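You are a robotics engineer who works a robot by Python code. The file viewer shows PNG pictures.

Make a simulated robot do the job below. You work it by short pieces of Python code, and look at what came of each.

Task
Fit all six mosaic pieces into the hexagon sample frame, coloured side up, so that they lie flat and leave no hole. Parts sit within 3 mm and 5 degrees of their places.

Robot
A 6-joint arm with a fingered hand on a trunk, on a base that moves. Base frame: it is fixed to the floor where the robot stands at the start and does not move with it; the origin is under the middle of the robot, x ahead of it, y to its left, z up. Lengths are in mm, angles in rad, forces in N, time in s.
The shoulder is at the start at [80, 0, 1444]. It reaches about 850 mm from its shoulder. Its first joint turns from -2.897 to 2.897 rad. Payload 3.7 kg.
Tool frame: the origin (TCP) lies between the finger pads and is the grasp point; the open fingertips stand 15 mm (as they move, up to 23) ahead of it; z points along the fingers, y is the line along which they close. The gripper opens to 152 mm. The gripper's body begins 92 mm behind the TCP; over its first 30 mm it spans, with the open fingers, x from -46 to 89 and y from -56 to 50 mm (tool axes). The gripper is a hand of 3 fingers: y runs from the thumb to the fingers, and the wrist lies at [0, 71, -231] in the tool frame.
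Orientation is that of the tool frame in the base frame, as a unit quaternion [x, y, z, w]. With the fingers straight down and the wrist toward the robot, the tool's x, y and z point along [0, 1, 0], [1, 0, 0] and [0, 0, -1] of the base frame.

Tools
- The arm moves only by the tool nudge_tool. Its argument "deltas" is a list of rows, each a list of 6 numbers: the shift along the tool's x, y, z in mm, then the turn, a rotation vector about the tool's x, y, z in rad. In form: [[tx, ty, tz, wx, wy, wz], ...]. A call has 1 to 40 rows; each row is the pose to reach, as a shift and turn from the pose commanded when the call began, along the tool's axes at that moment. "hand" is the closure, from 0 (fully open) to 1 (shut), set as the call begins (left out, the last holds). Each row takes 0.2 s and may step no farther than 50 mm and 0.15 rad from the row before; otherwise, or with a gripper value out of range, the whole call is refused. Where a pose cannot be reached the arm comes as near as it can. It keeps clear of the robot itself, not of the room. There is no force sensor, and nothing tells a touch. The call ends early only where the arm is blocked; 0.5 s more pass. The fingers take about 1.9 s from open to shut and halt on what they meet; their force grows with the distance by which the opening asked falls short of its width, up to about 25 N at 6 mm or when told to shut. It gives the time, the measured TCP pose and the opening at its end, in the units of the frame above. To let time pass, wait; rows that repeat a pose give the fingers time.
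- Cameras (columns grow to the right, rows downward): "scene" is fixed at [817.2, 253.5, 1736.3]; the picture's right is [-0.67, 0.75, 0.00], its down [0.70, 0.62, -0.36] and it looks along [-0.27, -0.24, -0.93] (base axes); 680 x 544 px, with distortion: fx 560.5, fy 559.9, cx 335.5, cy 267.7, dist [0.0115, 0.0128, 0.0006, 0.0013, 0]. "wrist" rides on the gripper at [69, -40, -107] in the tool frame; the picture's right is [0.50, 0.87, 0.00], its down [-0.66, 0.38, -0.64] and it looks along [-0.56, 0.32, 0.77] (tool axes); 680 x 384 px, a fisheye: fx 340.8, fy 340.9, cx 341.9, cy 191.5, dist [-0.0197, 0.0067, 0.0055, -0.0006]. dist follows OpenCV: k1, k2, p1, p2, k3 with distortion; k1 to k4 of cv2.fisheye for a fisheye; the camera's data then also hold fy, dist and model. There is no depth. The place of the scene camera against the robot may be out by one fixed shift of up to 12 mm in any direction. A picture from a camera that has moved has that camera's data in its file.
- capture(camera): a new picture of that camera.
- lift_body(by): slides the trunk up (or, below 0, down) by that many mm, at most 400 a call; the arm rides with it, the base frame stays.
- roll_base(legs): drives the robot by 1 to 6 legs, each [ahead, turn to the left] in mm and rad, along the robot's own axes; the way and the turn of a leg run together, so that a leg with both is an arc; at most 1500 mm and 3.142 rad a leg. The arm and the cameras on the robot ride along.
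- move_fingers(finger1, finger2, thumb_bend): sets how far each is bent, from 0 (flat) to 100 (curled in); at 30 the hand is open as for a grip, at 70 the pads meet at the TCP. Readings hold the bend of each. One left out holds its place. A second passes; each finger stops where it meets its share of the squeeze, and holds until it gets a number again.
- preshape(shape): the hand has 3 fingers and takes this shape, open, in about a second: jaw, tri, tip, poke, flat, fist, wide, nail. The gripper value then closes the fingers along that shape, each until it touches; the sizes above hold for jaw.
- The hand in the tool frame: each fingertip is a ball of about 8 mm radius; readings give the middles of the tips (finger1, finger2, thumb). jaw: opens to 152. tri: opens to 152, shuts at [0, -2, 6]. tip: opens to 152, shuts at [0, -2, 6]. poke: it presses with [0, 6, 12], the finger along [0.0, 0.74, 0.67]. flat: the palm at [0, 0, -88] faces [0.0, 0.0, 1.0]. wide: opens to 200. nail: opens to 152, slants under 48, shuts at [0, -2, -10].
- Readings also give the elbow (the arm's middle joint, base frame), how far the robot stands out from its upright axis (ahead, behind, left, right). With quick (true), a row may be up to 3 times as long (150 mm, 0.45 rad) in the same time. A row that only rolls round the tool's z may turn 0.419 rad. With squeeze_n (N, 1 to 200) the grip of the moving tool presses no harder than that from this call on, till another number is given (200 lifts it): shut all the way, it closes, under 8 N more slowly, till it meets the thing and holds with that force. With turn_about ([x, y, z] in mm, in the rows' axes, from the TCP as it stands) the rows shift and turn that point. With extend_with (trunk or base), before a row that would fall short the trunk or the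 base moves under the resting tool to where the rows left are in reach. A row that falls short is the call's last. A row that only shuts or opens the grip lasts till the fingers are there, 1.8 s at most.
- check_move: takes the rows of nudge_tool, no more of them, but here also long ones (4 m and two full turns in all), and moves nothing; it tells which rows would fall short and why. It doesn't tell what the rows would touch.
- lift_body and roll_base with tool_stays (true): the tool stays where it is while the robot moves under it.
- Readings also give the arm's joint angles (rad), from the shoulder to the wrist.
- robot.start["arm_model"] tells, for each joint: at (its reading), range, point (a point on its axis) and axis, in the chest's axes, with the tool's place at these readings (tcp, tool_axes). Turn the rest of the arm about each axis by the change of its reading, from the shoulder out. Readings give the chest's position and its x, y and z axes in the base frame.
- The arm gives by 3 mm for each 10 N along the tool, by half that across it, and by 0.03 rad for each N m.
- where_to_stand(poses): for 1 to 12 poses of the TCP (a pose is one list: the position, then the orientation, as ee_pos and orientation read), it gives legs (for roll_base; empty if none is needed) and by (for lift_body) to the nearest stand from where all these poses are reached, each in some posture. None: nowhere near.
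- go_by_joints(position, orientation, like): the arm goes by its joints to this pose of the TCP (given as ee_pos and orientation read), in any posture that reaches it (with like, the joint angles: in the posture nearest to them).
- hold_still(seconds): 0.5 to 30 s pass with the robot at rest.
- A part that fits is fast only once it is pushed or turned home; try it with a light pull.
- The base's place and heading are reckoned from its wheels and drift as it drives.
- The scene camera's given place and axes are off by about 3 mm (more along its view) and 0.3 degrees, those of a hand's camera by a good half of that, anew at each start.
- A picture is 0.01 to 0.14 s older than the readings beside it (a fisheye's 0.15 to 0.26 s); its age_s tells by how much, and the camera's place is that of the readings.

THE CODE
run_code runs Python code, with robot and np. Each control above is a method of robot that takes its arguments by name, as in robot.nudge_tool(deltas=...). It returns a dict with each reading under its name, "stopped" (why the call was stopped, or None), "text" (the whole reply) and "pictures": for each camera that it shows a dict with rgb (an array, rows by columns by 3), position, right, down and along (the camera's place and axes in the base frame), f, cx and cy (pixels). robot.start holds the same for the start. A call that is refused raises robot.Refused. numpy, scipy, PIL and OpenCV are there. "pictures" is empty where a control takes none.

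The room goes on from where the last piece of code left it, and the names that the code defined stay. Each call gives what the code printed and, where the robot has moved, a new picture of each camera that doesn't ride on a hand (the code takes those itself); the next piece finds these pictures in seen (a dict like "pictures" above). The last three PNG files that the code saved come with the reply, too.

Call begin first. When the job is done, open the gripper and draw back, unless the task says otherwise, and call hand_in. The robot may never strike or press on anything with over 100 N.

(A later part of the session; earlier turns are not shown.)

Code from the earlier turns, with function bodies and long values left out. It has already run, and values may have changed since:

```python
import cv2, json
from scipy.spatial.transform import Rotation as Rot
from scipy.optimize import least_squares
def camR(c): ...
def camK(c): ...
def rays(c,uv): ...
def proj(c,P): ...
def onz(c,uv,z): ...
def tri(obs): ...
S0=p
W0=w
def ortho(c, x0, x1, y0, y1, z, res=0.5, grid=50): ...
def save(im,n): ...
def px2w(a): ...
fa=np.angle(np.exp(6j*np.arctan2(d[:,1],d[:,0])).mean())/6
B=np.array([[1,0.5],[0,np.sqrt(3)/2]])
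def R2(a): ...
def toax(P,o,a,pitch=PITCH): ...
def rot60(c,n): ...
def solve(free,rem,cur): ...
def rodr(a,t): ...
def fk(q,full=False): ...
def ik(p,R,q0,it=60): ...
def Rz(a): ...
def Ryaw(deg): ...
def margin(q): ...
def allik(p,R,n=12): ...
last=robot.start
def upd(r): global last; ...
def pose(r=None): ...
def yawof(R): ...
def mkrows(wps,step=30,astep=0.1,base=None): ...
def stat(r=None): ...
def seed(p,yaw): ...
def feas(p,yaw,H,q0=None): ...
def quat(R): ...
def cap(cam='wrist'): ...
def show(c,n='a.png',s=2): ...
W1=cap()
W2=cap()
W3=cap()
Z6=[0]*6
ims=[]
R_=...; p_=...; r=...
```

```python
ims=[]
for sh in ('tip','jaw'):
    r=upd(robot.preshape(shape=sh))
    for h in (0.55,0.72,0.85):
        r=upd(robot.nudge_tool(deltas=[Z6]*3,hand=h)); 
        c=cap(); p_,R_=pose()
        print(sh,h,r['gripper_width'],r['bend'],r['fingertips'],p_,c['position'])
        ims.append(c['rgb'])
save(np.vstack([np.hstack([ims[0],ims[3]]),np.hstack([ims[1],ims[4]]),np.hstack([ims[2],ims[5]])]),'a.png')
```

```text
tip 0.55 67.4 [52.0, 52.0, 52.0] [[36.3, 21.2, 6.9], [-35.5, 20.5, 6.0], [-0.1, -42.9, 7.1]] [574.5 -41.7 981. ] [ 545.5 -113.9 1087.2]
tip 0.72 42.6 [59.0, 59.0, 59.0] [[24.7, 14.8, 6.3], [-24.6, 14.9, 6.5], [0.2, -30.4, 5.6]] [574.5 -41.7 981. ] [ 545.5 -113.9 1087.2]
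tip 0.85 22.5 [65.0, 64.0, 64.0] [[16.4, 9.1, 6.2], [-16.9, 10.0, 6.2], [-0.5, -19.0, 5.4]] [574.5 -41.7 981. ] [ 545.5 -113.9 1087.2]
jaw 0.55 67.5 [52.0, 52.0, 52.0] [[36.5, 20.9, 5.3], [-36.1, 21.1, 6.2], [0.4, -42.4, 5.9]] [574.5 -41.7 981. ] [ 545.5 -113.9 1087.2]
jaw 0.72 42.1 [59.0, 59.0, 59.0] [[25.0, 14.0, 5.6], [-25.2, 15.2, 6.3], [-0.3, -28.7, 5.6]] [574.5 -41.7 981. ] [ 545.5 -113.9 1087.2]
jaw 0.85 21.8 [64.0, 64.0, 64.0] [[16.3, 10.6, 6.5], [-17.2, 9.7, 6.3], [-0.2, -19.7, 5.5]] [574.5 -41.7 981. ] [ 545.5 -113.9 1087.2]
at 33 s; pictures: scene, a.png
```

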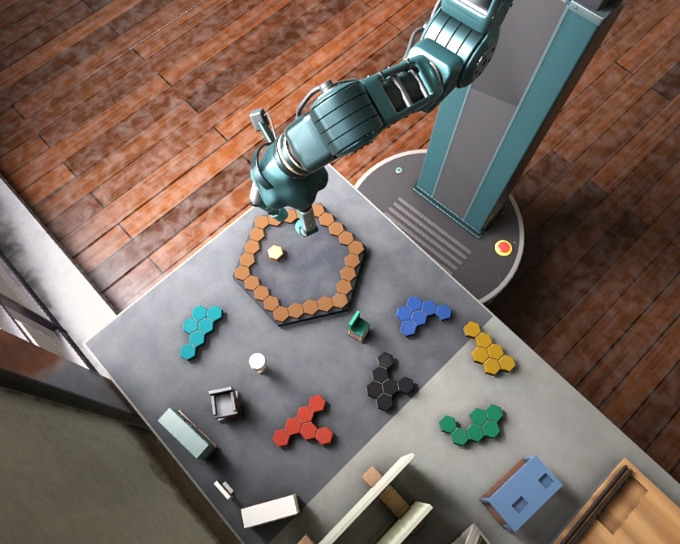

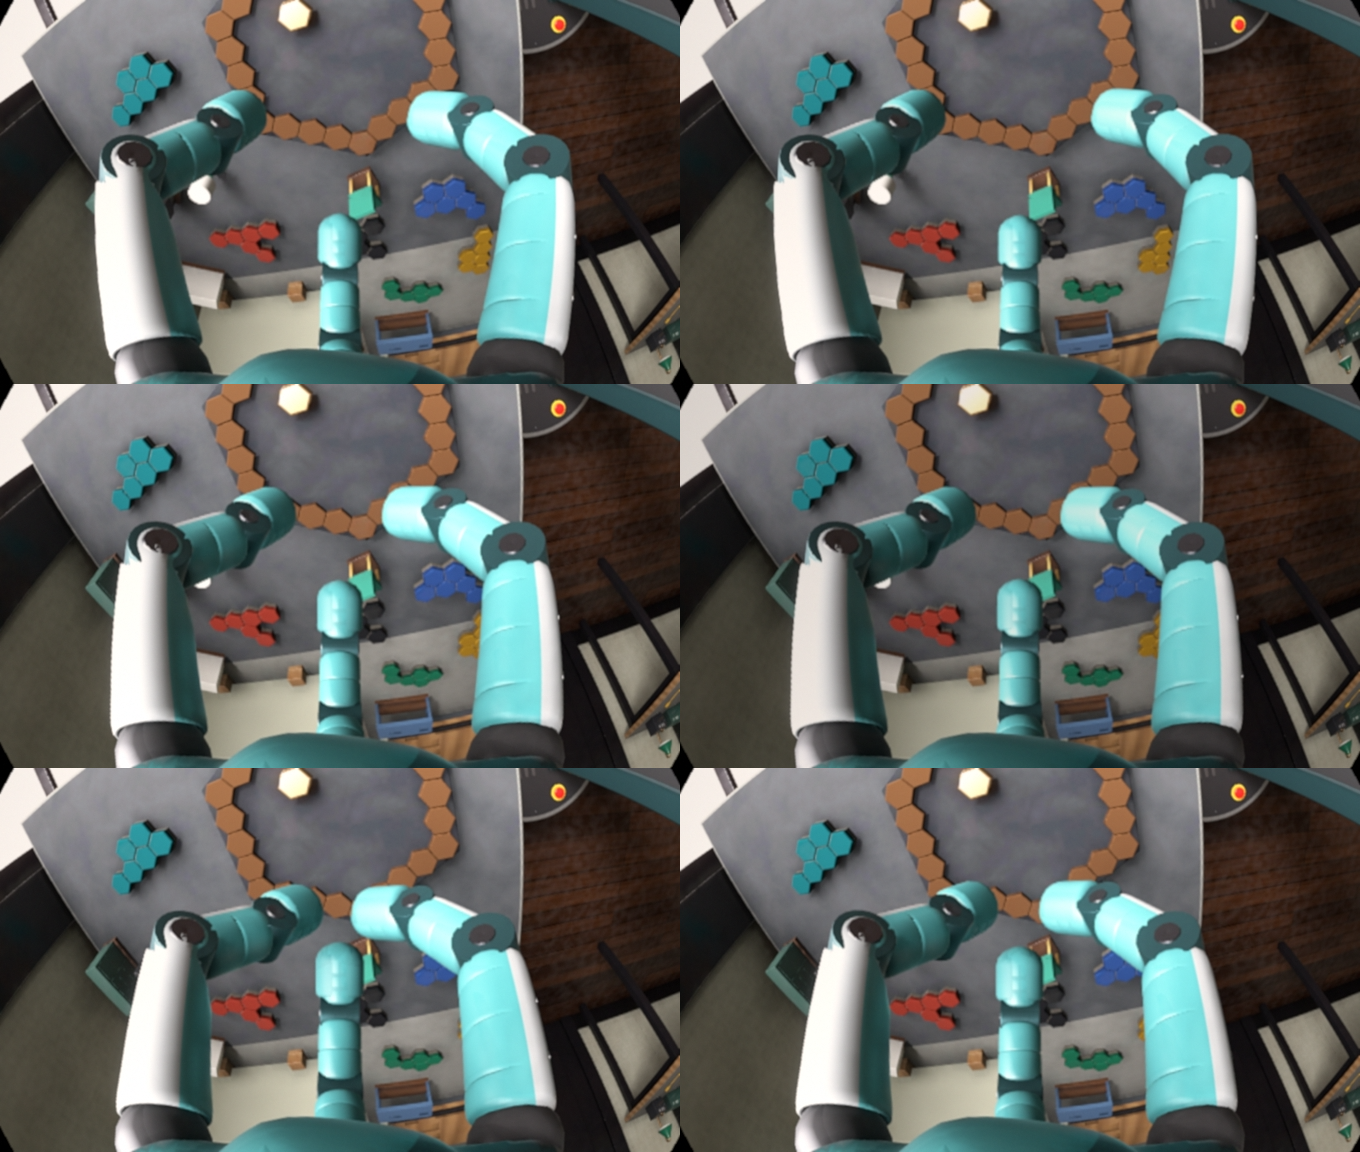

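```python
cmd=[np.array([574.6,-40.3,980.0]),Ryaw(130)]
LOG=[]
def move(wps,step=30,astep=0.1,hold=0,quiet=False,check=True,**kw):
    global cmd
    rows=mkrows(wps,step,astep,base=cmd); rows+= [rows[-1]]*hold
    assert len(rows)<=40,len(rows)
    if check:
        t=robot.check_move(deltas=rows)['text']
        if 'would fall short' in t: print(t); raise RuntimeError('unreachable')
    r=upd(robot.nudge_tool(deltas=rows,**kw))
    cmd=[np.array(wps[-1][0],float),wps[-1][1]]
    p,R=pose(); e=p-cmd[0]; er=Rot.from_matrix(R@cmd[1].T).as_rotvec()
    LOG.append((cmd[0].copy(),cmd[1].copy(),p,R))
    if not quiet or r['stopped']: print('t',r['time'],'cmd',cmd[0].round(1),'yaw %.1f'%yawof(cmd[1]),'err',e.round(1),er.round(3),'w',r['gripper_width'],'H',r['chest position'][2],'q',np.round(r['joint angles'],2).tolist(),'stop',r['stopped'])
    if r['stopped']: print(r['text']); raise RuntimeError('stopped')
    return r
def cap(cam='wrist'):
    r=robot.capture(camera=cam); c=r['pictures'][cam]; c['ee']=pose(); c['cmd']=(cmd[0].copy(),cmd[1].copy()); c['tips']=np.array(last['fingertips']); c['bend']=last['bend']; c['chest']=last['chest position']; return c
r=upd(robot.preshape(shape='jaw'))
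V=[]
move([((580,-70,900),Ryaw(130))],hand=0,hold=2); V.append(cap())
print(last['text'])
move([((560,-70,850),Ryaw(130))],hold=2); V.append(cap())
move([((560,-70,850),Ryaw(85))],hold=2); V.append(cap())
for c,n in zip(V,'abc'): show(c,n+'.png')
```

```text
t 35.9 cmd [580. -70. 900.] yaw 130.0 err [ 0.   0.8 -2.7] [ 0.002  0.001 -0.004] w 150.6 H 1444.7 q [0.04, 0.16, 0.0, 1.61, -0.51, -1.29, -2.29] stop None
time: 35.9
ee_pos: [580.0, -69.2, 897.3]
orientation: [-0.34, 0.94, 0.001, 0.0]
gripper_width: 150.6
shape: jaw
bend: [30.0, 30.0, 31.0]
fingertips: [[72.6, 42.6, 6.0], [-72.8, 42.1, 6.4], [0.2, -85.7, 5.8]]
joint angles: [0.045, 0.155, 0.0, 1.614, -0.513, -1.293, -2.29]
elbow: [273.0, -5.3, 1112.9]
joints allow a turn about the tool's z of: [1.222, -0.524]
trunk travel left (down, up): [-805.0, 35.0]
robot x, y, heading: [107.6, -2.1, 0.003]
stands out: [543.0, 268.0, 304.0, 304.0]
chest position: [104.2, -0.3, 1444.7]
chest axes: [[1.0, 0.0001, 0.0], [-0.0001, 1.0, 0.0], [0.0, 0.0, 1.0]]
t 36.8 cmd [560. -70. 850.] yaw 130.0 err [1.  0.5 1.7] [ 0.     0.    -0.004] w 150.6 H 1444.6 q [0.05, 0.1, 0.0, 1.51, -0.55, -1.15, -2.2] stop None
t 38.9 cmd [560. -70. 850.] yaw 85.0 err [0.5 0.8 1.8] [ 0.002 -0.004 -0.007] w 150.6 H 1444.6 q [-0.0, 0.26, 0.0, 1.29, -0.7, -1.61, -1.48] stop None
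at 39 s; pictures: scene, a.png, b.png, c.png
```

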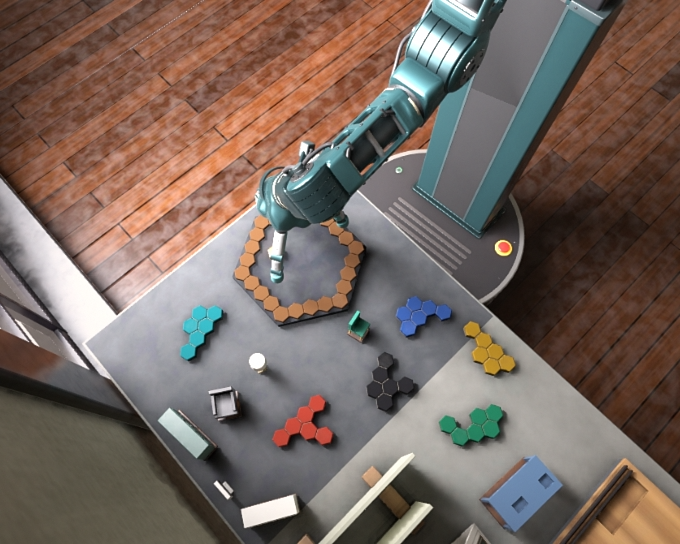

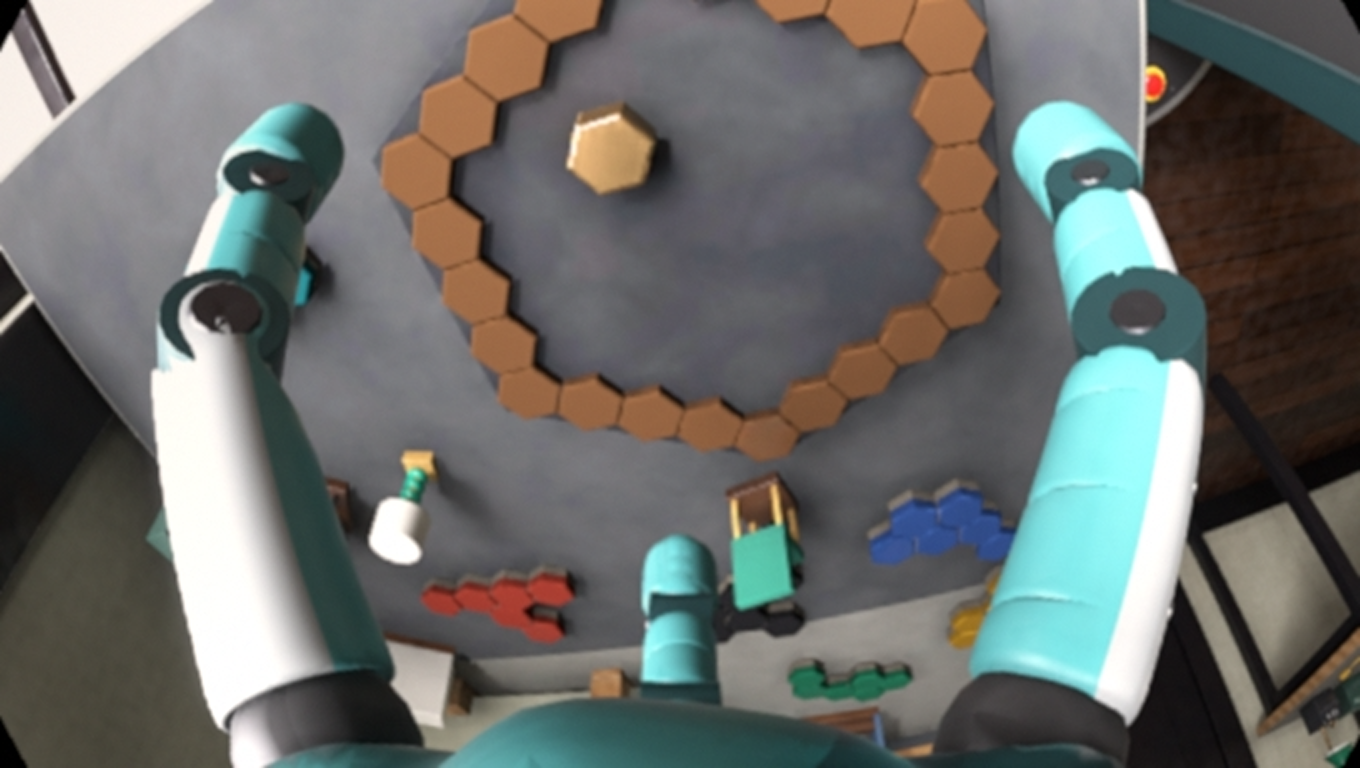

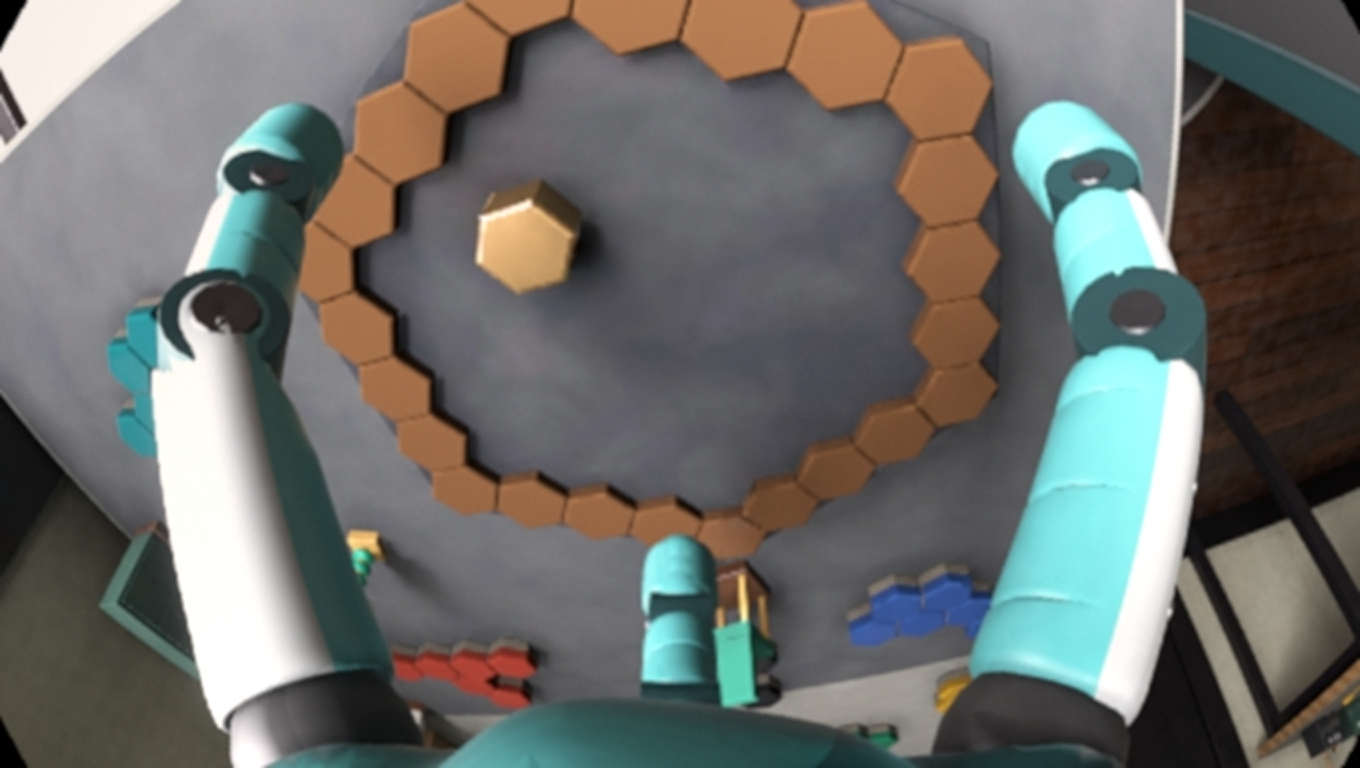

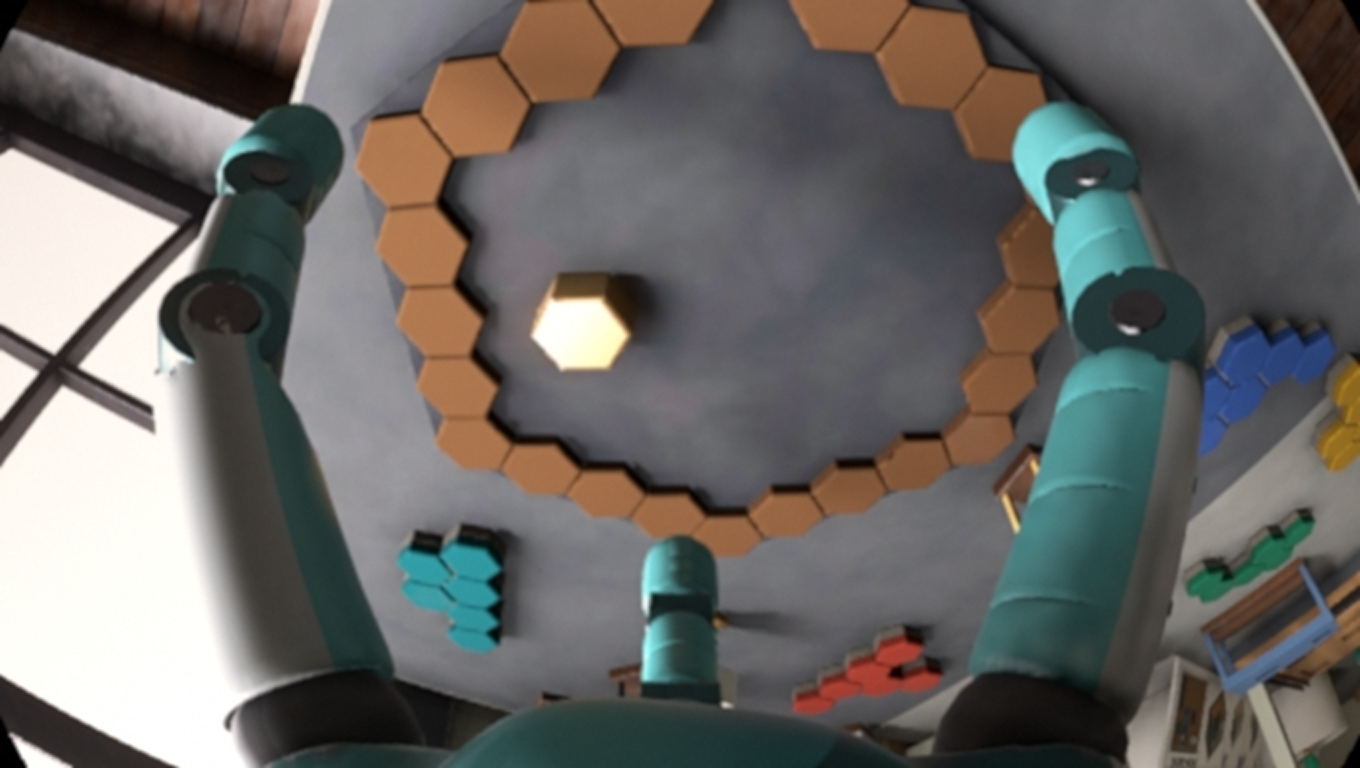

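```python
from scipy.ndimage import map_coordinates, gaussian_filter1d
NB=[(1,0),(0,1),(-1,1),(-1,0),(0,-1),(1,-1)]
def axy(c,pitch=1.0): return (B@np.array(c,float).reshape(-1,2).T).T*pitch
def edges(cells,n=5,span=0.34):
    # returns points (unit pitch), normals, kind (0 outline, 1 groove)
    S={tuple(int(v) for v in c) for c in cells}; P=[];N=[];K=[]
    for c in S:
        for i,d in enumerate(NB):
            nb=(c[0]+d[0],c[1]+d[1]); g=nb in S
            if g and i>=3: continue
            nv=axy(d)[0]; tv=np.array([-nv[1],nv[0]])
            for s in np.linspace(-span,span,n):
                P.append(axy(c)[0]+nv*0.5+tv*s/np.sqrt(3)); N.append(nv); K.append(int(g))
    return np.array(P),np.array(N),np.array(K)
RING=[(q,r) for q in range(-4,5) for r in range(-4,5) if max(abs(q),abs(r),abs(q+r))==4]
def score(c,name):
    key='sc_'+name
    if key in c: return c[key]
    im=c['rgb'].astype(np.float32); R,G,Bl=im[...,0],im[...,1],im[...,2]
    s={'frame':lambda:R-Bl,'red':lambda:R-G,'yellow':lambda:(R+G)/2-Bl,'blue':lambda:Bl-R,'green':lambda:G-R,'teal':lambda:(G+Bl)/2-R,'black':lambda:-(R+G+Bl)/3,'lum':lambda:(R+G+Bl)/3}[name]()
    c[key]=s; return s
def find_edges(c,name,P3,N3,K,rad=4.0,mask=None,minamp=None):
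    uv=proj(c,P3); T3=np.cross([0,0,1.],N3)
    tn=proj(c,P3+0.2*T3)-uv; tn/=np.linalg.norm(tn,axis=1)[:,None]
    nn=np.c_[tn[:,1],-tn[:,0]]; sg=np.sign(np.sum(nn*(proj(c,P3+0.2*N3)-uv),1)); nn*=sg[:,None]
    ts=np.arange(-rad-3,rad+3.01,0.25)
    def prof(img):
        o=0
        for a in (-1,0,1):
            X=uv[:,None,:]+nn[:,None,:]*ts[None,:,None]+a*tn[:,None,:]
            o=o+map_coordinates(img,[X[...,1],X[...,0]],order=1,mode='nearest')/3
        return o
    pr=prof(score(c,name)); g0=-gaussian_filter1d(pr,3,axis=1,order=1)*4
    pl=prof(score(c,'lum')); g1=gaussian_filter1d(pl,3.5,axis=1,order=2,truncate=6)*16*(1 if name=='frame' else -1)
    g=np.where(K[:,None]==0,g0,g1); ins=np.abs(ts)<=rad
    gi=np.where(ins[None],g,-1e9); i=gi.argmax(1); ar=np.arange(len(i))
    a,b,d=g[ar,i-1],g[ar,i],g[ar,i+1]
    off=ts[i]+0.25*np.clip(0.5*(a-d)/np.minimum(a-2*b+d,-1e-9),-1,1)
    h,w_=c['rgb'].shape[:2]
    ok=(b>=a)&(b>=d)&(b>np.where(K==0,minamp or 6,2.0))&(uv[:,0]>4)&(uv[:,0]<w_-5)&(uv[:,1]>4)&(uv[:,1]<h-5)
    if mask is not None:
        ok&=~mask[np.clip(uv[:,1].round().astype(int),0,h-1),np.clip(uv[:,0].round().astype(int),0,w_-1)]
    return uv+nn*off[:,None],nn,ok
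def place3(E,x,y,z,a,pitch):
    P,N,K=E
    return np.c_[P@R2(a).T*pitch+[x,y],np.full(len(P),z)],np.c_[N@R2(a).T,np.zeros(len(N))],K
def perturb(c,v):
    d=dict(c); M=Rot.from_rotvec(v[3:6]).as_matrix()@camR(c)
    d['position']=c['position']+v[:3]; d['right'],d['down'],d['along']=M.T; return d
def overlay(c,items,s=2,crop=None):
    im=cv2.resize(c['rgb'],None,fx=s,fy=s,interpolation=cv2.INTER_CUBIC)
    for uv,col in items:
        for u,v in uv:
            if np.isfinite(u+v) and abs(u)+abs(v)<5000: cv2.circle(im,(int(round(((u+.5)*s-.5)*16)),int(round(((v+.5)*s-.5)*16))),16,col,-1,cv2.LINE_AA,4)
    if crop: im=im[crop[1]*s:crop[3]*s,crop[0]*s:crop[2]*s]
    return np.ascontiguousarray(im)
EF=edges(RING)
def fitplanar(c,name,E,x0,z,pitch,rads=(8,5,3,2),mask=None,verbose=True):
    x=np.array(x0,float)
    for rad in rads:
        P3,N3,K=place3(E,x[0],x[1],z,x[2],pitch); m,nn,ok=find_edges(c,name,P3,N3,K,rad,mask)
        if rad>4: ok&=K==0
        def res(v):
            P3,N3,K=place3(E,v[0],v[1],z,v[2],pitch); P3=P3+N3*(K==0)[:,None]*v[3]
            return np.r_[np.sum((proj(c,P3)-m)*nn,1)[ok],v[3]*2]
        o=least_squares(res,np.r_[x,0],loss='soft_l1',f_scale=0.4,x_scale=[1,1,.01,1]); x=o.x[:3]
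    if verbose: print(name,x[:2].round(2),np.degrees(x[2]).round(2),'dil %.2f'%o.x[3],'n',ok.sum(),'mad %.2f'%np.median(np.abs(o.fun)))
    return x
for z in (785,790,795):
    print(z)
    for c in [S0,W1]+V: fitplanar(c,'frame',EF,[577,-49.3,fa],z,26.53*(1736-z)/(1736-792))
```

```text
785
frame [574.91 -51.73] 25.17 dil -0.08 n 600 mad 0.17
frame [585.2  -37.25] 24.99 dil 0.35 n 438 mad 0.67
frame [573.19 -51.09] 25.26 dil 0.06 n 27 mad 0.62
frame [577.92 -58.62] 25.39 dil 0.03 n 85 mad 0.68
frame [575.83 -50.35] 24.41 dil -0.30 n 31 mad 0.60
790
frame [576.19 -50.13] 25.17 dil -0.08 n 600 mad 0.17
frame [583.18 -38.63] 25.0 dil 0.11 n 436 mad 0.19
frame [576.41 -46.15] 25.17 dil -0.07 n 59 mad 0.35
frame [581.75 -38.33] 24.8 dil 0.23 n 250 mad 0.79
frame [584.29 -42.63] 25.25 dil -0.51 n 155 mad 0.72
795
frame [577.46 -48.52] 25.17 dil -0.08 n 600 mad 0.17
frame [581.38 -40.27] 25.0 dil -0.01 n 424 mad 0.63
frame [581.28 -38.64] 25.2 dil -0.05 n 441 mad 0.24
frame [581.55 -39.9 ] 25.16 dil 0.15 n 323 mad 0.55
frame [583.08 -40.71] 24.91 dil -0.17 n 454 mad 0.63
at 39 s; pictures: none, as the robot has not moved
```

```python
for p_,y_ in [((560,-50,880),70),((575,-70,900),100),((600,-70,860),160),((600,-60,920),160),((580,-60,835),120),((600,-30,835),120)]:
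    move([(p_,Ryaw(y_))],hold=3); V.append(cap())
save(np.vstack([np.hstack([V[i]['rgb'],V[i+1]['rgb']]) for i in (3,5,7)]),'a.png')
```

```text
t 40.2 cmd [560. -50. 880.] yaw 70.0 err [-0.4  1.2 -0.5] [ 0.001 -0.006 -0.005] w 150.6 H 1444.6 q [-0.04, 0.3, 0.0, 1.33, -0.67, -1.87, -1.3] stop None
t 42.1 cmd [575. -70. 900.] yaw 100.0 err [-0.1  0.3  0.1] [-0.     0.002 -0.004] w 150.6 H 1444.6 q [0.0, 0.24, 0.0, 1.5, -0.69, -1.59, -1.81] stop None
t 45.0 cmd [600. -70. 860.] yaw 160.0 err [ 0.1 -0.5  0. ] [-0.006 -0.002 -0.004] w 150.6 H 1444.6 q [0.13, 0.16, 0.0, 1.46, -0.18, -0.94, -2.86] stop None
t 46.3 cmd [600. -60. 920.] yaw 160.0 err [-1.1  1.3  0.6] [ 0.002  0.001 -0.008] w 150.6 H 1444.6 q [0.1, 0.16, 0.0, 1.69, -0.18, -1.18, -2.88] stop None
t 48.4 cmd [580. -60. 835.] yaw 120.0 err [0.  1.1 1.5] [ 0.005 -0.005 -0.004] w 150.6 H 1444.6 q [-0.0, 0.19, 0.0, 1.32, -0.64, -1.2, -1.94] stop None
t 49.5 cmd [600. -30. 835.] yaw 120.0 err [-0.3  0.8  0.7] [ 0.003 -0.003 -0.004] w 150.6 H 1444.6 q [-0.08, 0.26, 0.0, 1.22, -0.67, -1.22, -1.85] stop None
at 50 s; pictures: scene, a.png
```

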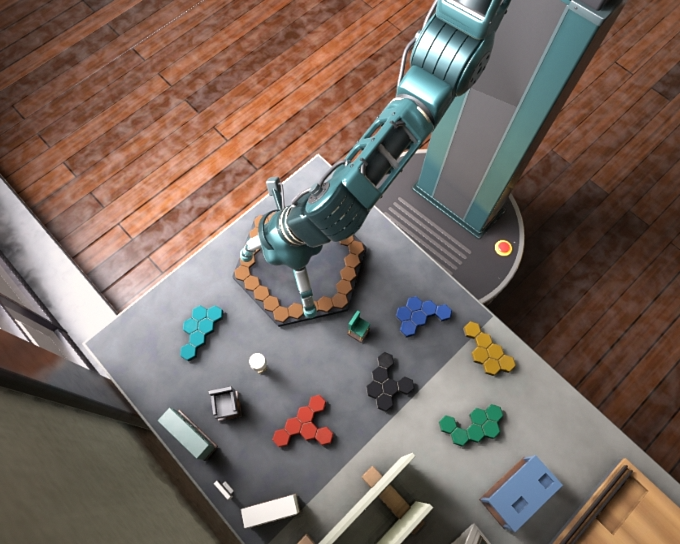

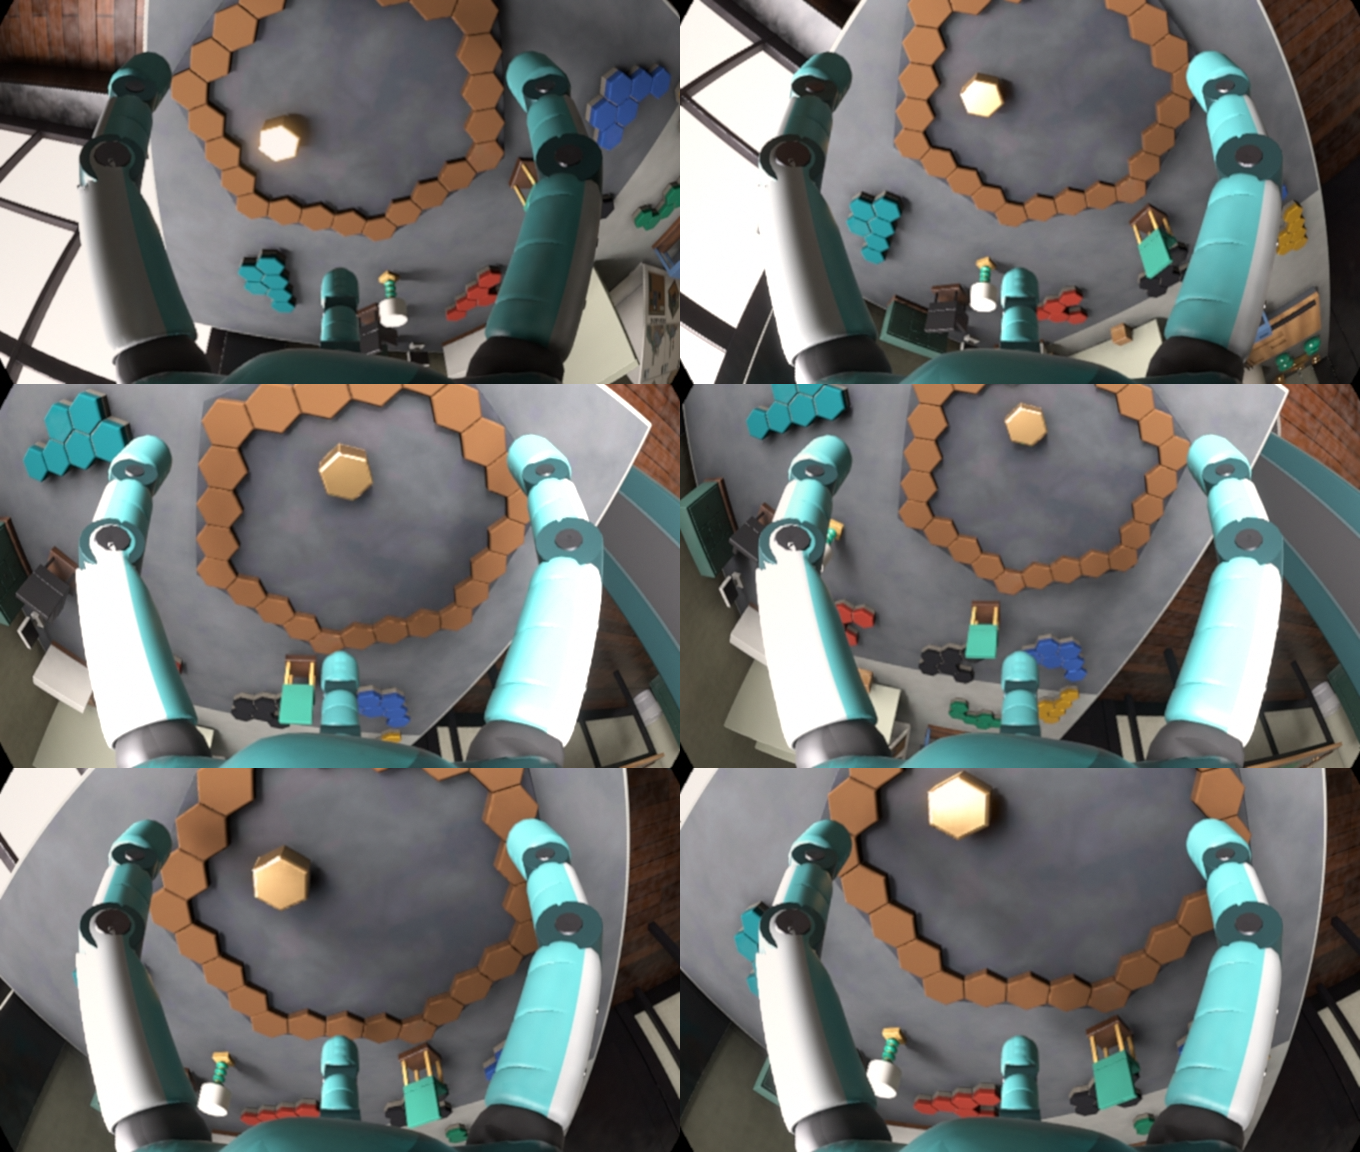

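```python
def fmask(c):
    if 'fm' in c: return c['fm']
    im=cv2.GaussianBlur(c['rgb'],(0,0),1).astype(np.float32); R,G,Bl=im[...,0],im[...,1],im[...,2]
    m=((G-R)>0.13*G+3)&(np.abs(G-Bl)<0.17*G)
    c['fm']=cv2.dilate(m.astype(np.uint8),np.ones((7,7),np.uint8))>0; return c['fm']
FR=dict(x=582.,y=-39.3,z=793.,a=np.radians(25.1),pitch=26.5)
def fitcam(c,objs,rads=(10,6,3,2,2),verbose=True,v0=None,prior=(5,0.02)):
    # objs: list of (name,P3,N3,K)
    v=np.zeros(6) if v0 is None else v0.copy(); dil=np.zeros(len(objs))
    for rad in rads:
        cc=perturb(c,v); D=[]
        for name,P3,N3,K in objs:
            score(c,name); score(c,'lum'); cc=perturb(c,v)
            m,nn,ok=find_edges(cc,name,P3,N3,K,rad,None if name=='teal' else fmask(c))
            if rad>4: ok&=K==0
            D.append((P3[ok],N3[ok]*(K[ok]==0)[:,None],m[ok],nn[ok]))
        def res(x):
            cc=perturb(c,x[:6])
            return np.concatenate([np.sum((proj(cc,P+N*x[6+i])-m)*nn,1) for i,(P,N,m,nn) in enumerate(D)]+[x[:3]/prior[0]*.3,x[3:6]/prior[1]*.3,x[6:]*2])
        o=least_squares(res,np.r_[v,dil],loss='cauchy',f_scale=0.3*max(1,rad/2),x_scale=[1,1,1,.005,.005,.005]+[1]*len(objs)); v=o.x[:6]; dil=o.x[6:]
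    if verbose: print('dv',v[:3].round(2),v[3:].round(4),'dil',dil.round(2),'n',[len(d[0]) for d in D],'mad %.2f'%np.median(np.abs(o.fun)))
    cc=perturb(c,v); cc['D']=D
    return cc
def frameobj(): return ('frame',)+place3(EF,FR['x'],FR['y'],FR['z'],FR['a'],FR['pitch'])
VC=[fitcam(c,[frameobj()]) for c in [W1]+V]
for c in VC[1:]:
    p_,R_=c['cmd']; print((R_.T@(c['position']-p_)).round(2),Rot.from_matrix(R_.T@camR(c)).as_rotvec().round(4))
for i,n in ((2,'a'),(6,'b')):
    c=VC[i]; save(overlay(c,[(proj(c,frameobj()[1]),(255,255,0))]),n+'.png')
```

```text
dv [-0.92  0.3   2.65] [-0.0035 -0.0005  0.0011] dil [0.05] n [430] mad 0.17
dv [ 1.38 -1.01 -0.83] [-0.0005  0.0036 -0.0007] dil [-0.03] n [445] mad 0.13
dv [ 0.75 -1.72 -0.02] [0.0008 0.0015 0.0004] dil [-0.12] n [453] mad 0.15
dv [-1.41  0.44 -0.45] [0.0017 0.0009 0.0041] dil [-0.15] n [443] mad 0.21
dv [-0.31  3.06 -1.14] [ 0.0019 -0.0037 -0.0007] dil [-0.15] n [457] mad 0.19
dv [ 0.23 -0.3   0.28] [ 0.0003 -0.002   0.0007] dil [-0.02] n [430] mad 0.19
dv [ 3.96 -2.14 -0.49] [-0.0033  0.0036  0.0018] dil [-0.04] n [442] mad 0.13
dv [ 2.61 -1.87  1.51] [-0.0047  0.0015 -0.0016] dil [0.04] n [399] mad 0.11
dv [ 0.68 -1.24 -1.1 ] [-0.0025 -0.0002 -0.0019] dil [-0.13] n [369] mad 0.20
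dv [ 0.66  0.4  -0.98] [-0.004  -0.0016 -0.003 ] dil [-0.1] n [293] mad 0.16
[  69.51  -40.64 -106.17] [-0.637  -0.3646  1.0081]
[  69.85  -40.23 -106.98] [-0.6353 -0.3673  1.0069]
[  71.38  -37.83 -107.15] [-0.6359 -0.3695  1.0061]
[  73.25  -37.35 -106.56] [-0.6424 -0.371   1.0074]
[  70.35  -38.07 -108.18] [-0.6318 -0.3672  1.0053]
[  69.67  -42.02 -108.41] [-0.6264 -0.3619  1.0092]
[  69.65  -41.   -109.11] [-0.6326 -0.3652  1.0103]
[  69.81  -39.07 -105.9 ] [-0.6363 -0.3735  1.0079]
[  69.3   -37.93 -106.32] [-0.632  -0.3747  1.0069]
at 50 s; pictures: a.png, b.png
```

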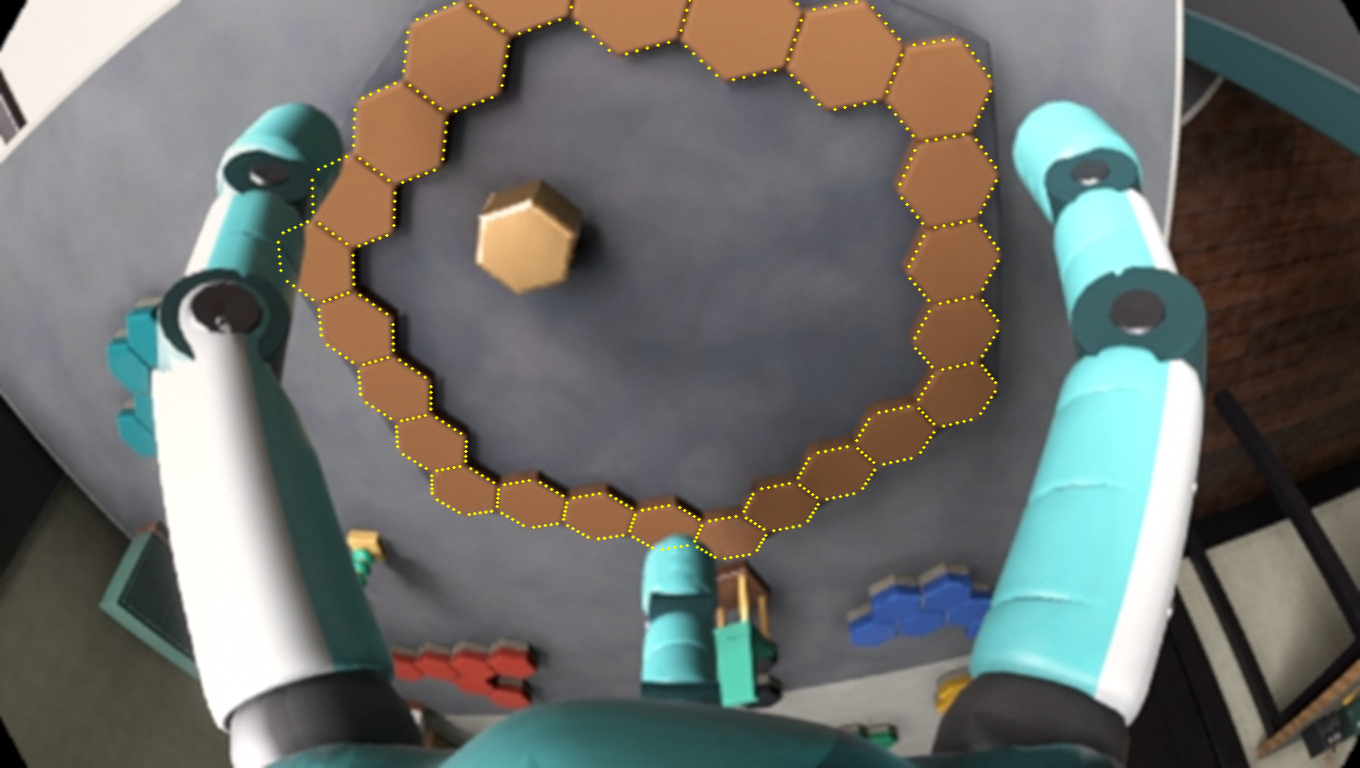

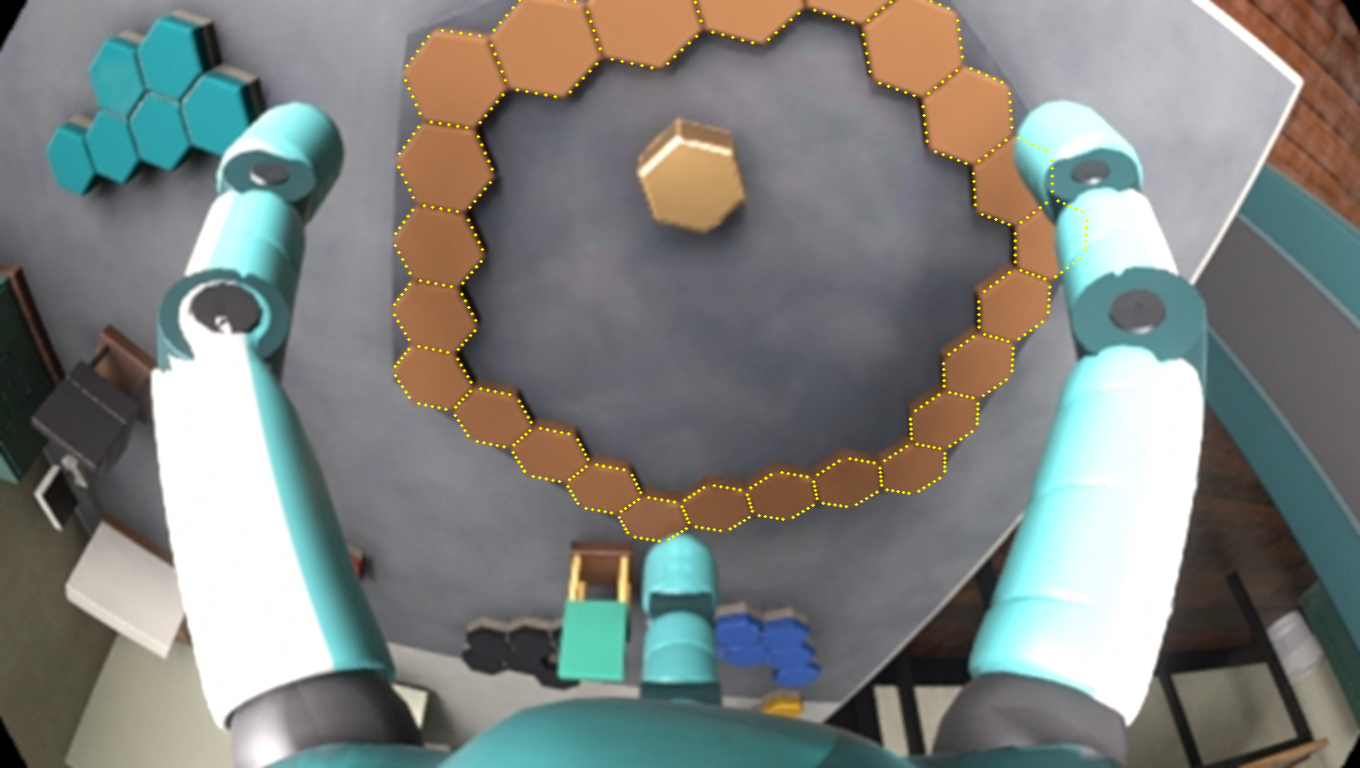

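```python
RC0=camR(dict(right=[0.5,0.866,0],down=[-0.662,0.382,-0.6445],along=[-0.5584,0.3224,0.7644])); TC0=np.array([69.3,-40,-107.])
def campose_tool(c):  # tool pose implied by the reported camera
    R=camR(c)@RC0.T; return c['position']-R@TC0,R
def handeye(VCs,Vs,src):
    F=np.array([FR['x'],FR['y'],FR['z']])
    def res(x):
        out=[]
        for c,c0 in zip(VCs,Vs):
            p_,R_={'cmd':lambda:c0['cmd'],'ee':lambda:c0['ee'],'cam':lambda:campose_tool(c0)}[src]()
            Rw=Rot.from_rotvec(x[10:13]).as_matrix()
            C=F+x[6:9]+(1+x[9])*Rw@(c['position']-F); Rc=Rw@camR(c)
            Rt=Rc@(Rot.from_rotvec(x[3:6]).as_matrix()@RC0).T; pt=C-Rt@(TC0+x[:3])
            out+=list(pt-p_)+list(Rot.from_matrix(Rt@R_.T).as_rotvec()*300)
        return np.r_[out,x[:3]/2*.7,x[3:6]/.004*.7,x[10:12]/.002*.7]
    o=least_squares(res,np.zeros(13),x_scale=[1,1,1,.01,.01,.01,1,1,1,.01,.01,.01,.01])
    print(src,'dt',o.x[:3].round(2),'dr',o.x[3:6].round(4),'F',(F+o.x[6:9]).round(2),'pitch',round(FR['pitch']*(1+o.x[9]),3),'rw',o.x[10:].round(4))
    print(o.fun[:6*len(Vs)].reshape(-1,6).round(1)); return o.x
for src in ('cmd','ee','cam'): handeye(VC[1:],V,src)
```

```text
cmd dt [1.86 0.1  0.02] dr [-0.0039  0.0011  0.0004] F [579.21 -41.88 796.77] pitch 25.937 rw [0.0027 0.0036 0.0049]
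[[ 0.4 -0.2 -1.6  0.8  1.2  0.3]
 [ 0.4 -0.2  0.3  0.5  0.3  0.3]
 [ 0.  -0.1  0.6 -0.2  0.1  0.3]
 [-0.4  0.2 -0.1  0.6 -1.2 -0.1]
 [-0.1 -0.   0.1 -0.9  0.8  0.7]
 [ 0.2 -0.6  0.5 -2.1 -0.1  0. ]
 [-0.7  0.1  0.5 -0.2  0.5 -0.5]
 [ 0.4  0.3 -0.2  0.8 -1.2 -0.6]
 [-0.2  0.5 -0.  -0.5 -1.6 -0.5]]
ee dt [ 0.27  1.1  -0.04] dr [-0.0012  0.0014 -0.0009] F [579.57 -41.44 800.26] pitch 25.472 rw [0.0016 0.0011 0.0015]
[[ 0.2 -0.2  0.9  0.6  0.7  0.1]
 [-0.3  0.2 -0.8  0.8  0.   0.1]
 [-0.2  0.1 -0.6 -0.3  0.4  0.9]
 [ 0.2 -0.3  0.5  0.7 -0.5 -0. ]
 [-0.1  0.6 -0.2 -0.4 -0.5  0.5]
 [-0.2  0.6  1.1 -0.2  0.4 -0.3]
 [ 0.1 -0.6 -0.6 -0.6  0.1  0.5]
 [ 0.4 -0.2 -0.7 -0.4 -0.2 -0.9]
 [-0.1 -0.3  0.3 -1.  -1.  -0.9]]
cam dt [2.04 0.13 0.03] dr [-0.0028  0.0014 -0.0009] F [578.2  -40.83 797.34] pitch 25.94 rw [0.0023 0.0016 0.001 ]
[[ 0.1  0.4 -1.2  0.2  0.7 -0.2]
 [-0.  -0.   0.9  0.6  0.1  0.2]
 [-1.1 -0.1  0.4  0.4  0.4  1.3]
 [ 0.5  0.7 -0.5  0.3 -0.7 -0.2]
 [ 0.6 -0.4  0.2  0.1 -0.7  0.2]
 [ 0.3  0.1 -0.2 -0.2  0.6  0.6]
 [-0.5 -0.1  0.5 -0.6  0.  -0.4]
 [ 0.2 -0.6 -0.1 -0.6 -0.4 -0.5]
 [-0.1  0.1  0.  -1.  -0.8 -0.9]]
at 50 s; pictures: none, as the robot has not moved
```

```python
FR=dict(x=579.2,y=-41.9,z=796.5,a=np.radians(25.1)+0.0049,pitch=25.98); PITCH=25.98
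TC=TC0+[1.9,0.1,0]; RC=Rot.from_rotvec([-0.0039,0.0011,0.0004]).as_matrix()@RC0
def camcmd(c):
    d=dict(c); p_,R_=c['cmd']; d['position']=p_+R_@TC; d['right'],d['down'],d['along']=(R_@RC).T; return d
def toolof(c):
    R=camR(c)@RC.T; return c['position']-R@TC,R
VC=[fitcam(camcmd(c),[frameobj()]) for c in V]
# rim height: ortho view
c=VC[2]
items=[]
for dz,col in ((0,(255,255,0)),(-4,(255,0,0)),(-6,(0,255,0))):
    items.append((proj(c,frameobj()[1]+[0,0,dz]),col))
save(overlay(c,items,s=6,crop=(200,130,420,290)),'a.png')
move([((560,0,920),Ryaw(140)),((510,170,920),Ryaw(150))],hold=3); Vb=[cap()]; show(Vb[0],'b.png')
```

```text
dv [ 0.06 -0.13 -1.51] [0.0001 0.0003 0.0009] dil [-0.03] n [445] mad 0.13
dv [-0.07 -0.13  0.26] [-0.001  -0.0026  0.001 ] dil [-0.12] n [453] mad 0.15
dv [-0.61  0.23  0.43] [-0.0034 -0.0032  0.001 ] dil [-0.15] n [443] mad 0.21
dv [-1.72  0.41 -0.73] [-0.0006 -0.0078 -0.0003] dil [-0.15] n [457] mad 0.19
dv [-0.52  0.59  0.45] [-0.0057 -0.001   0.0022] dil [-0.02] n [430] mad 0.19
dv [-0.41  0.44  1.46] [-0.0096 -0.004   0.0001] dil [-0.04] n [442] mad 0.13
dv [-1.39  0.6   0.98] [-0.0032 -0.0019 -0.0016] dil [0.04] n [399] mad 0.11
dv [-0.74  0.36 -0.5 ] [-0.0001 -0.0076 -0.002 ] dil [-0.13] n [369] mad 0.20
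dv [-1.41  1.11 -0.08] [-0.0044 -0.0089 -0.0018] dil [-0.09] n [294] mad 0.16
t 52.2 cmd [510. 170. 920.] yaw 150.0 err [1.3 0.7 0.6] [-0.001  0.002 -0.004] w 150.6 H 1444.6 q [-0.66, 0.12, 0.0, 1.74, -0.64, -1.56, -2.05] stop None
at 52 s; pictures: scene, a.png, b.png
```

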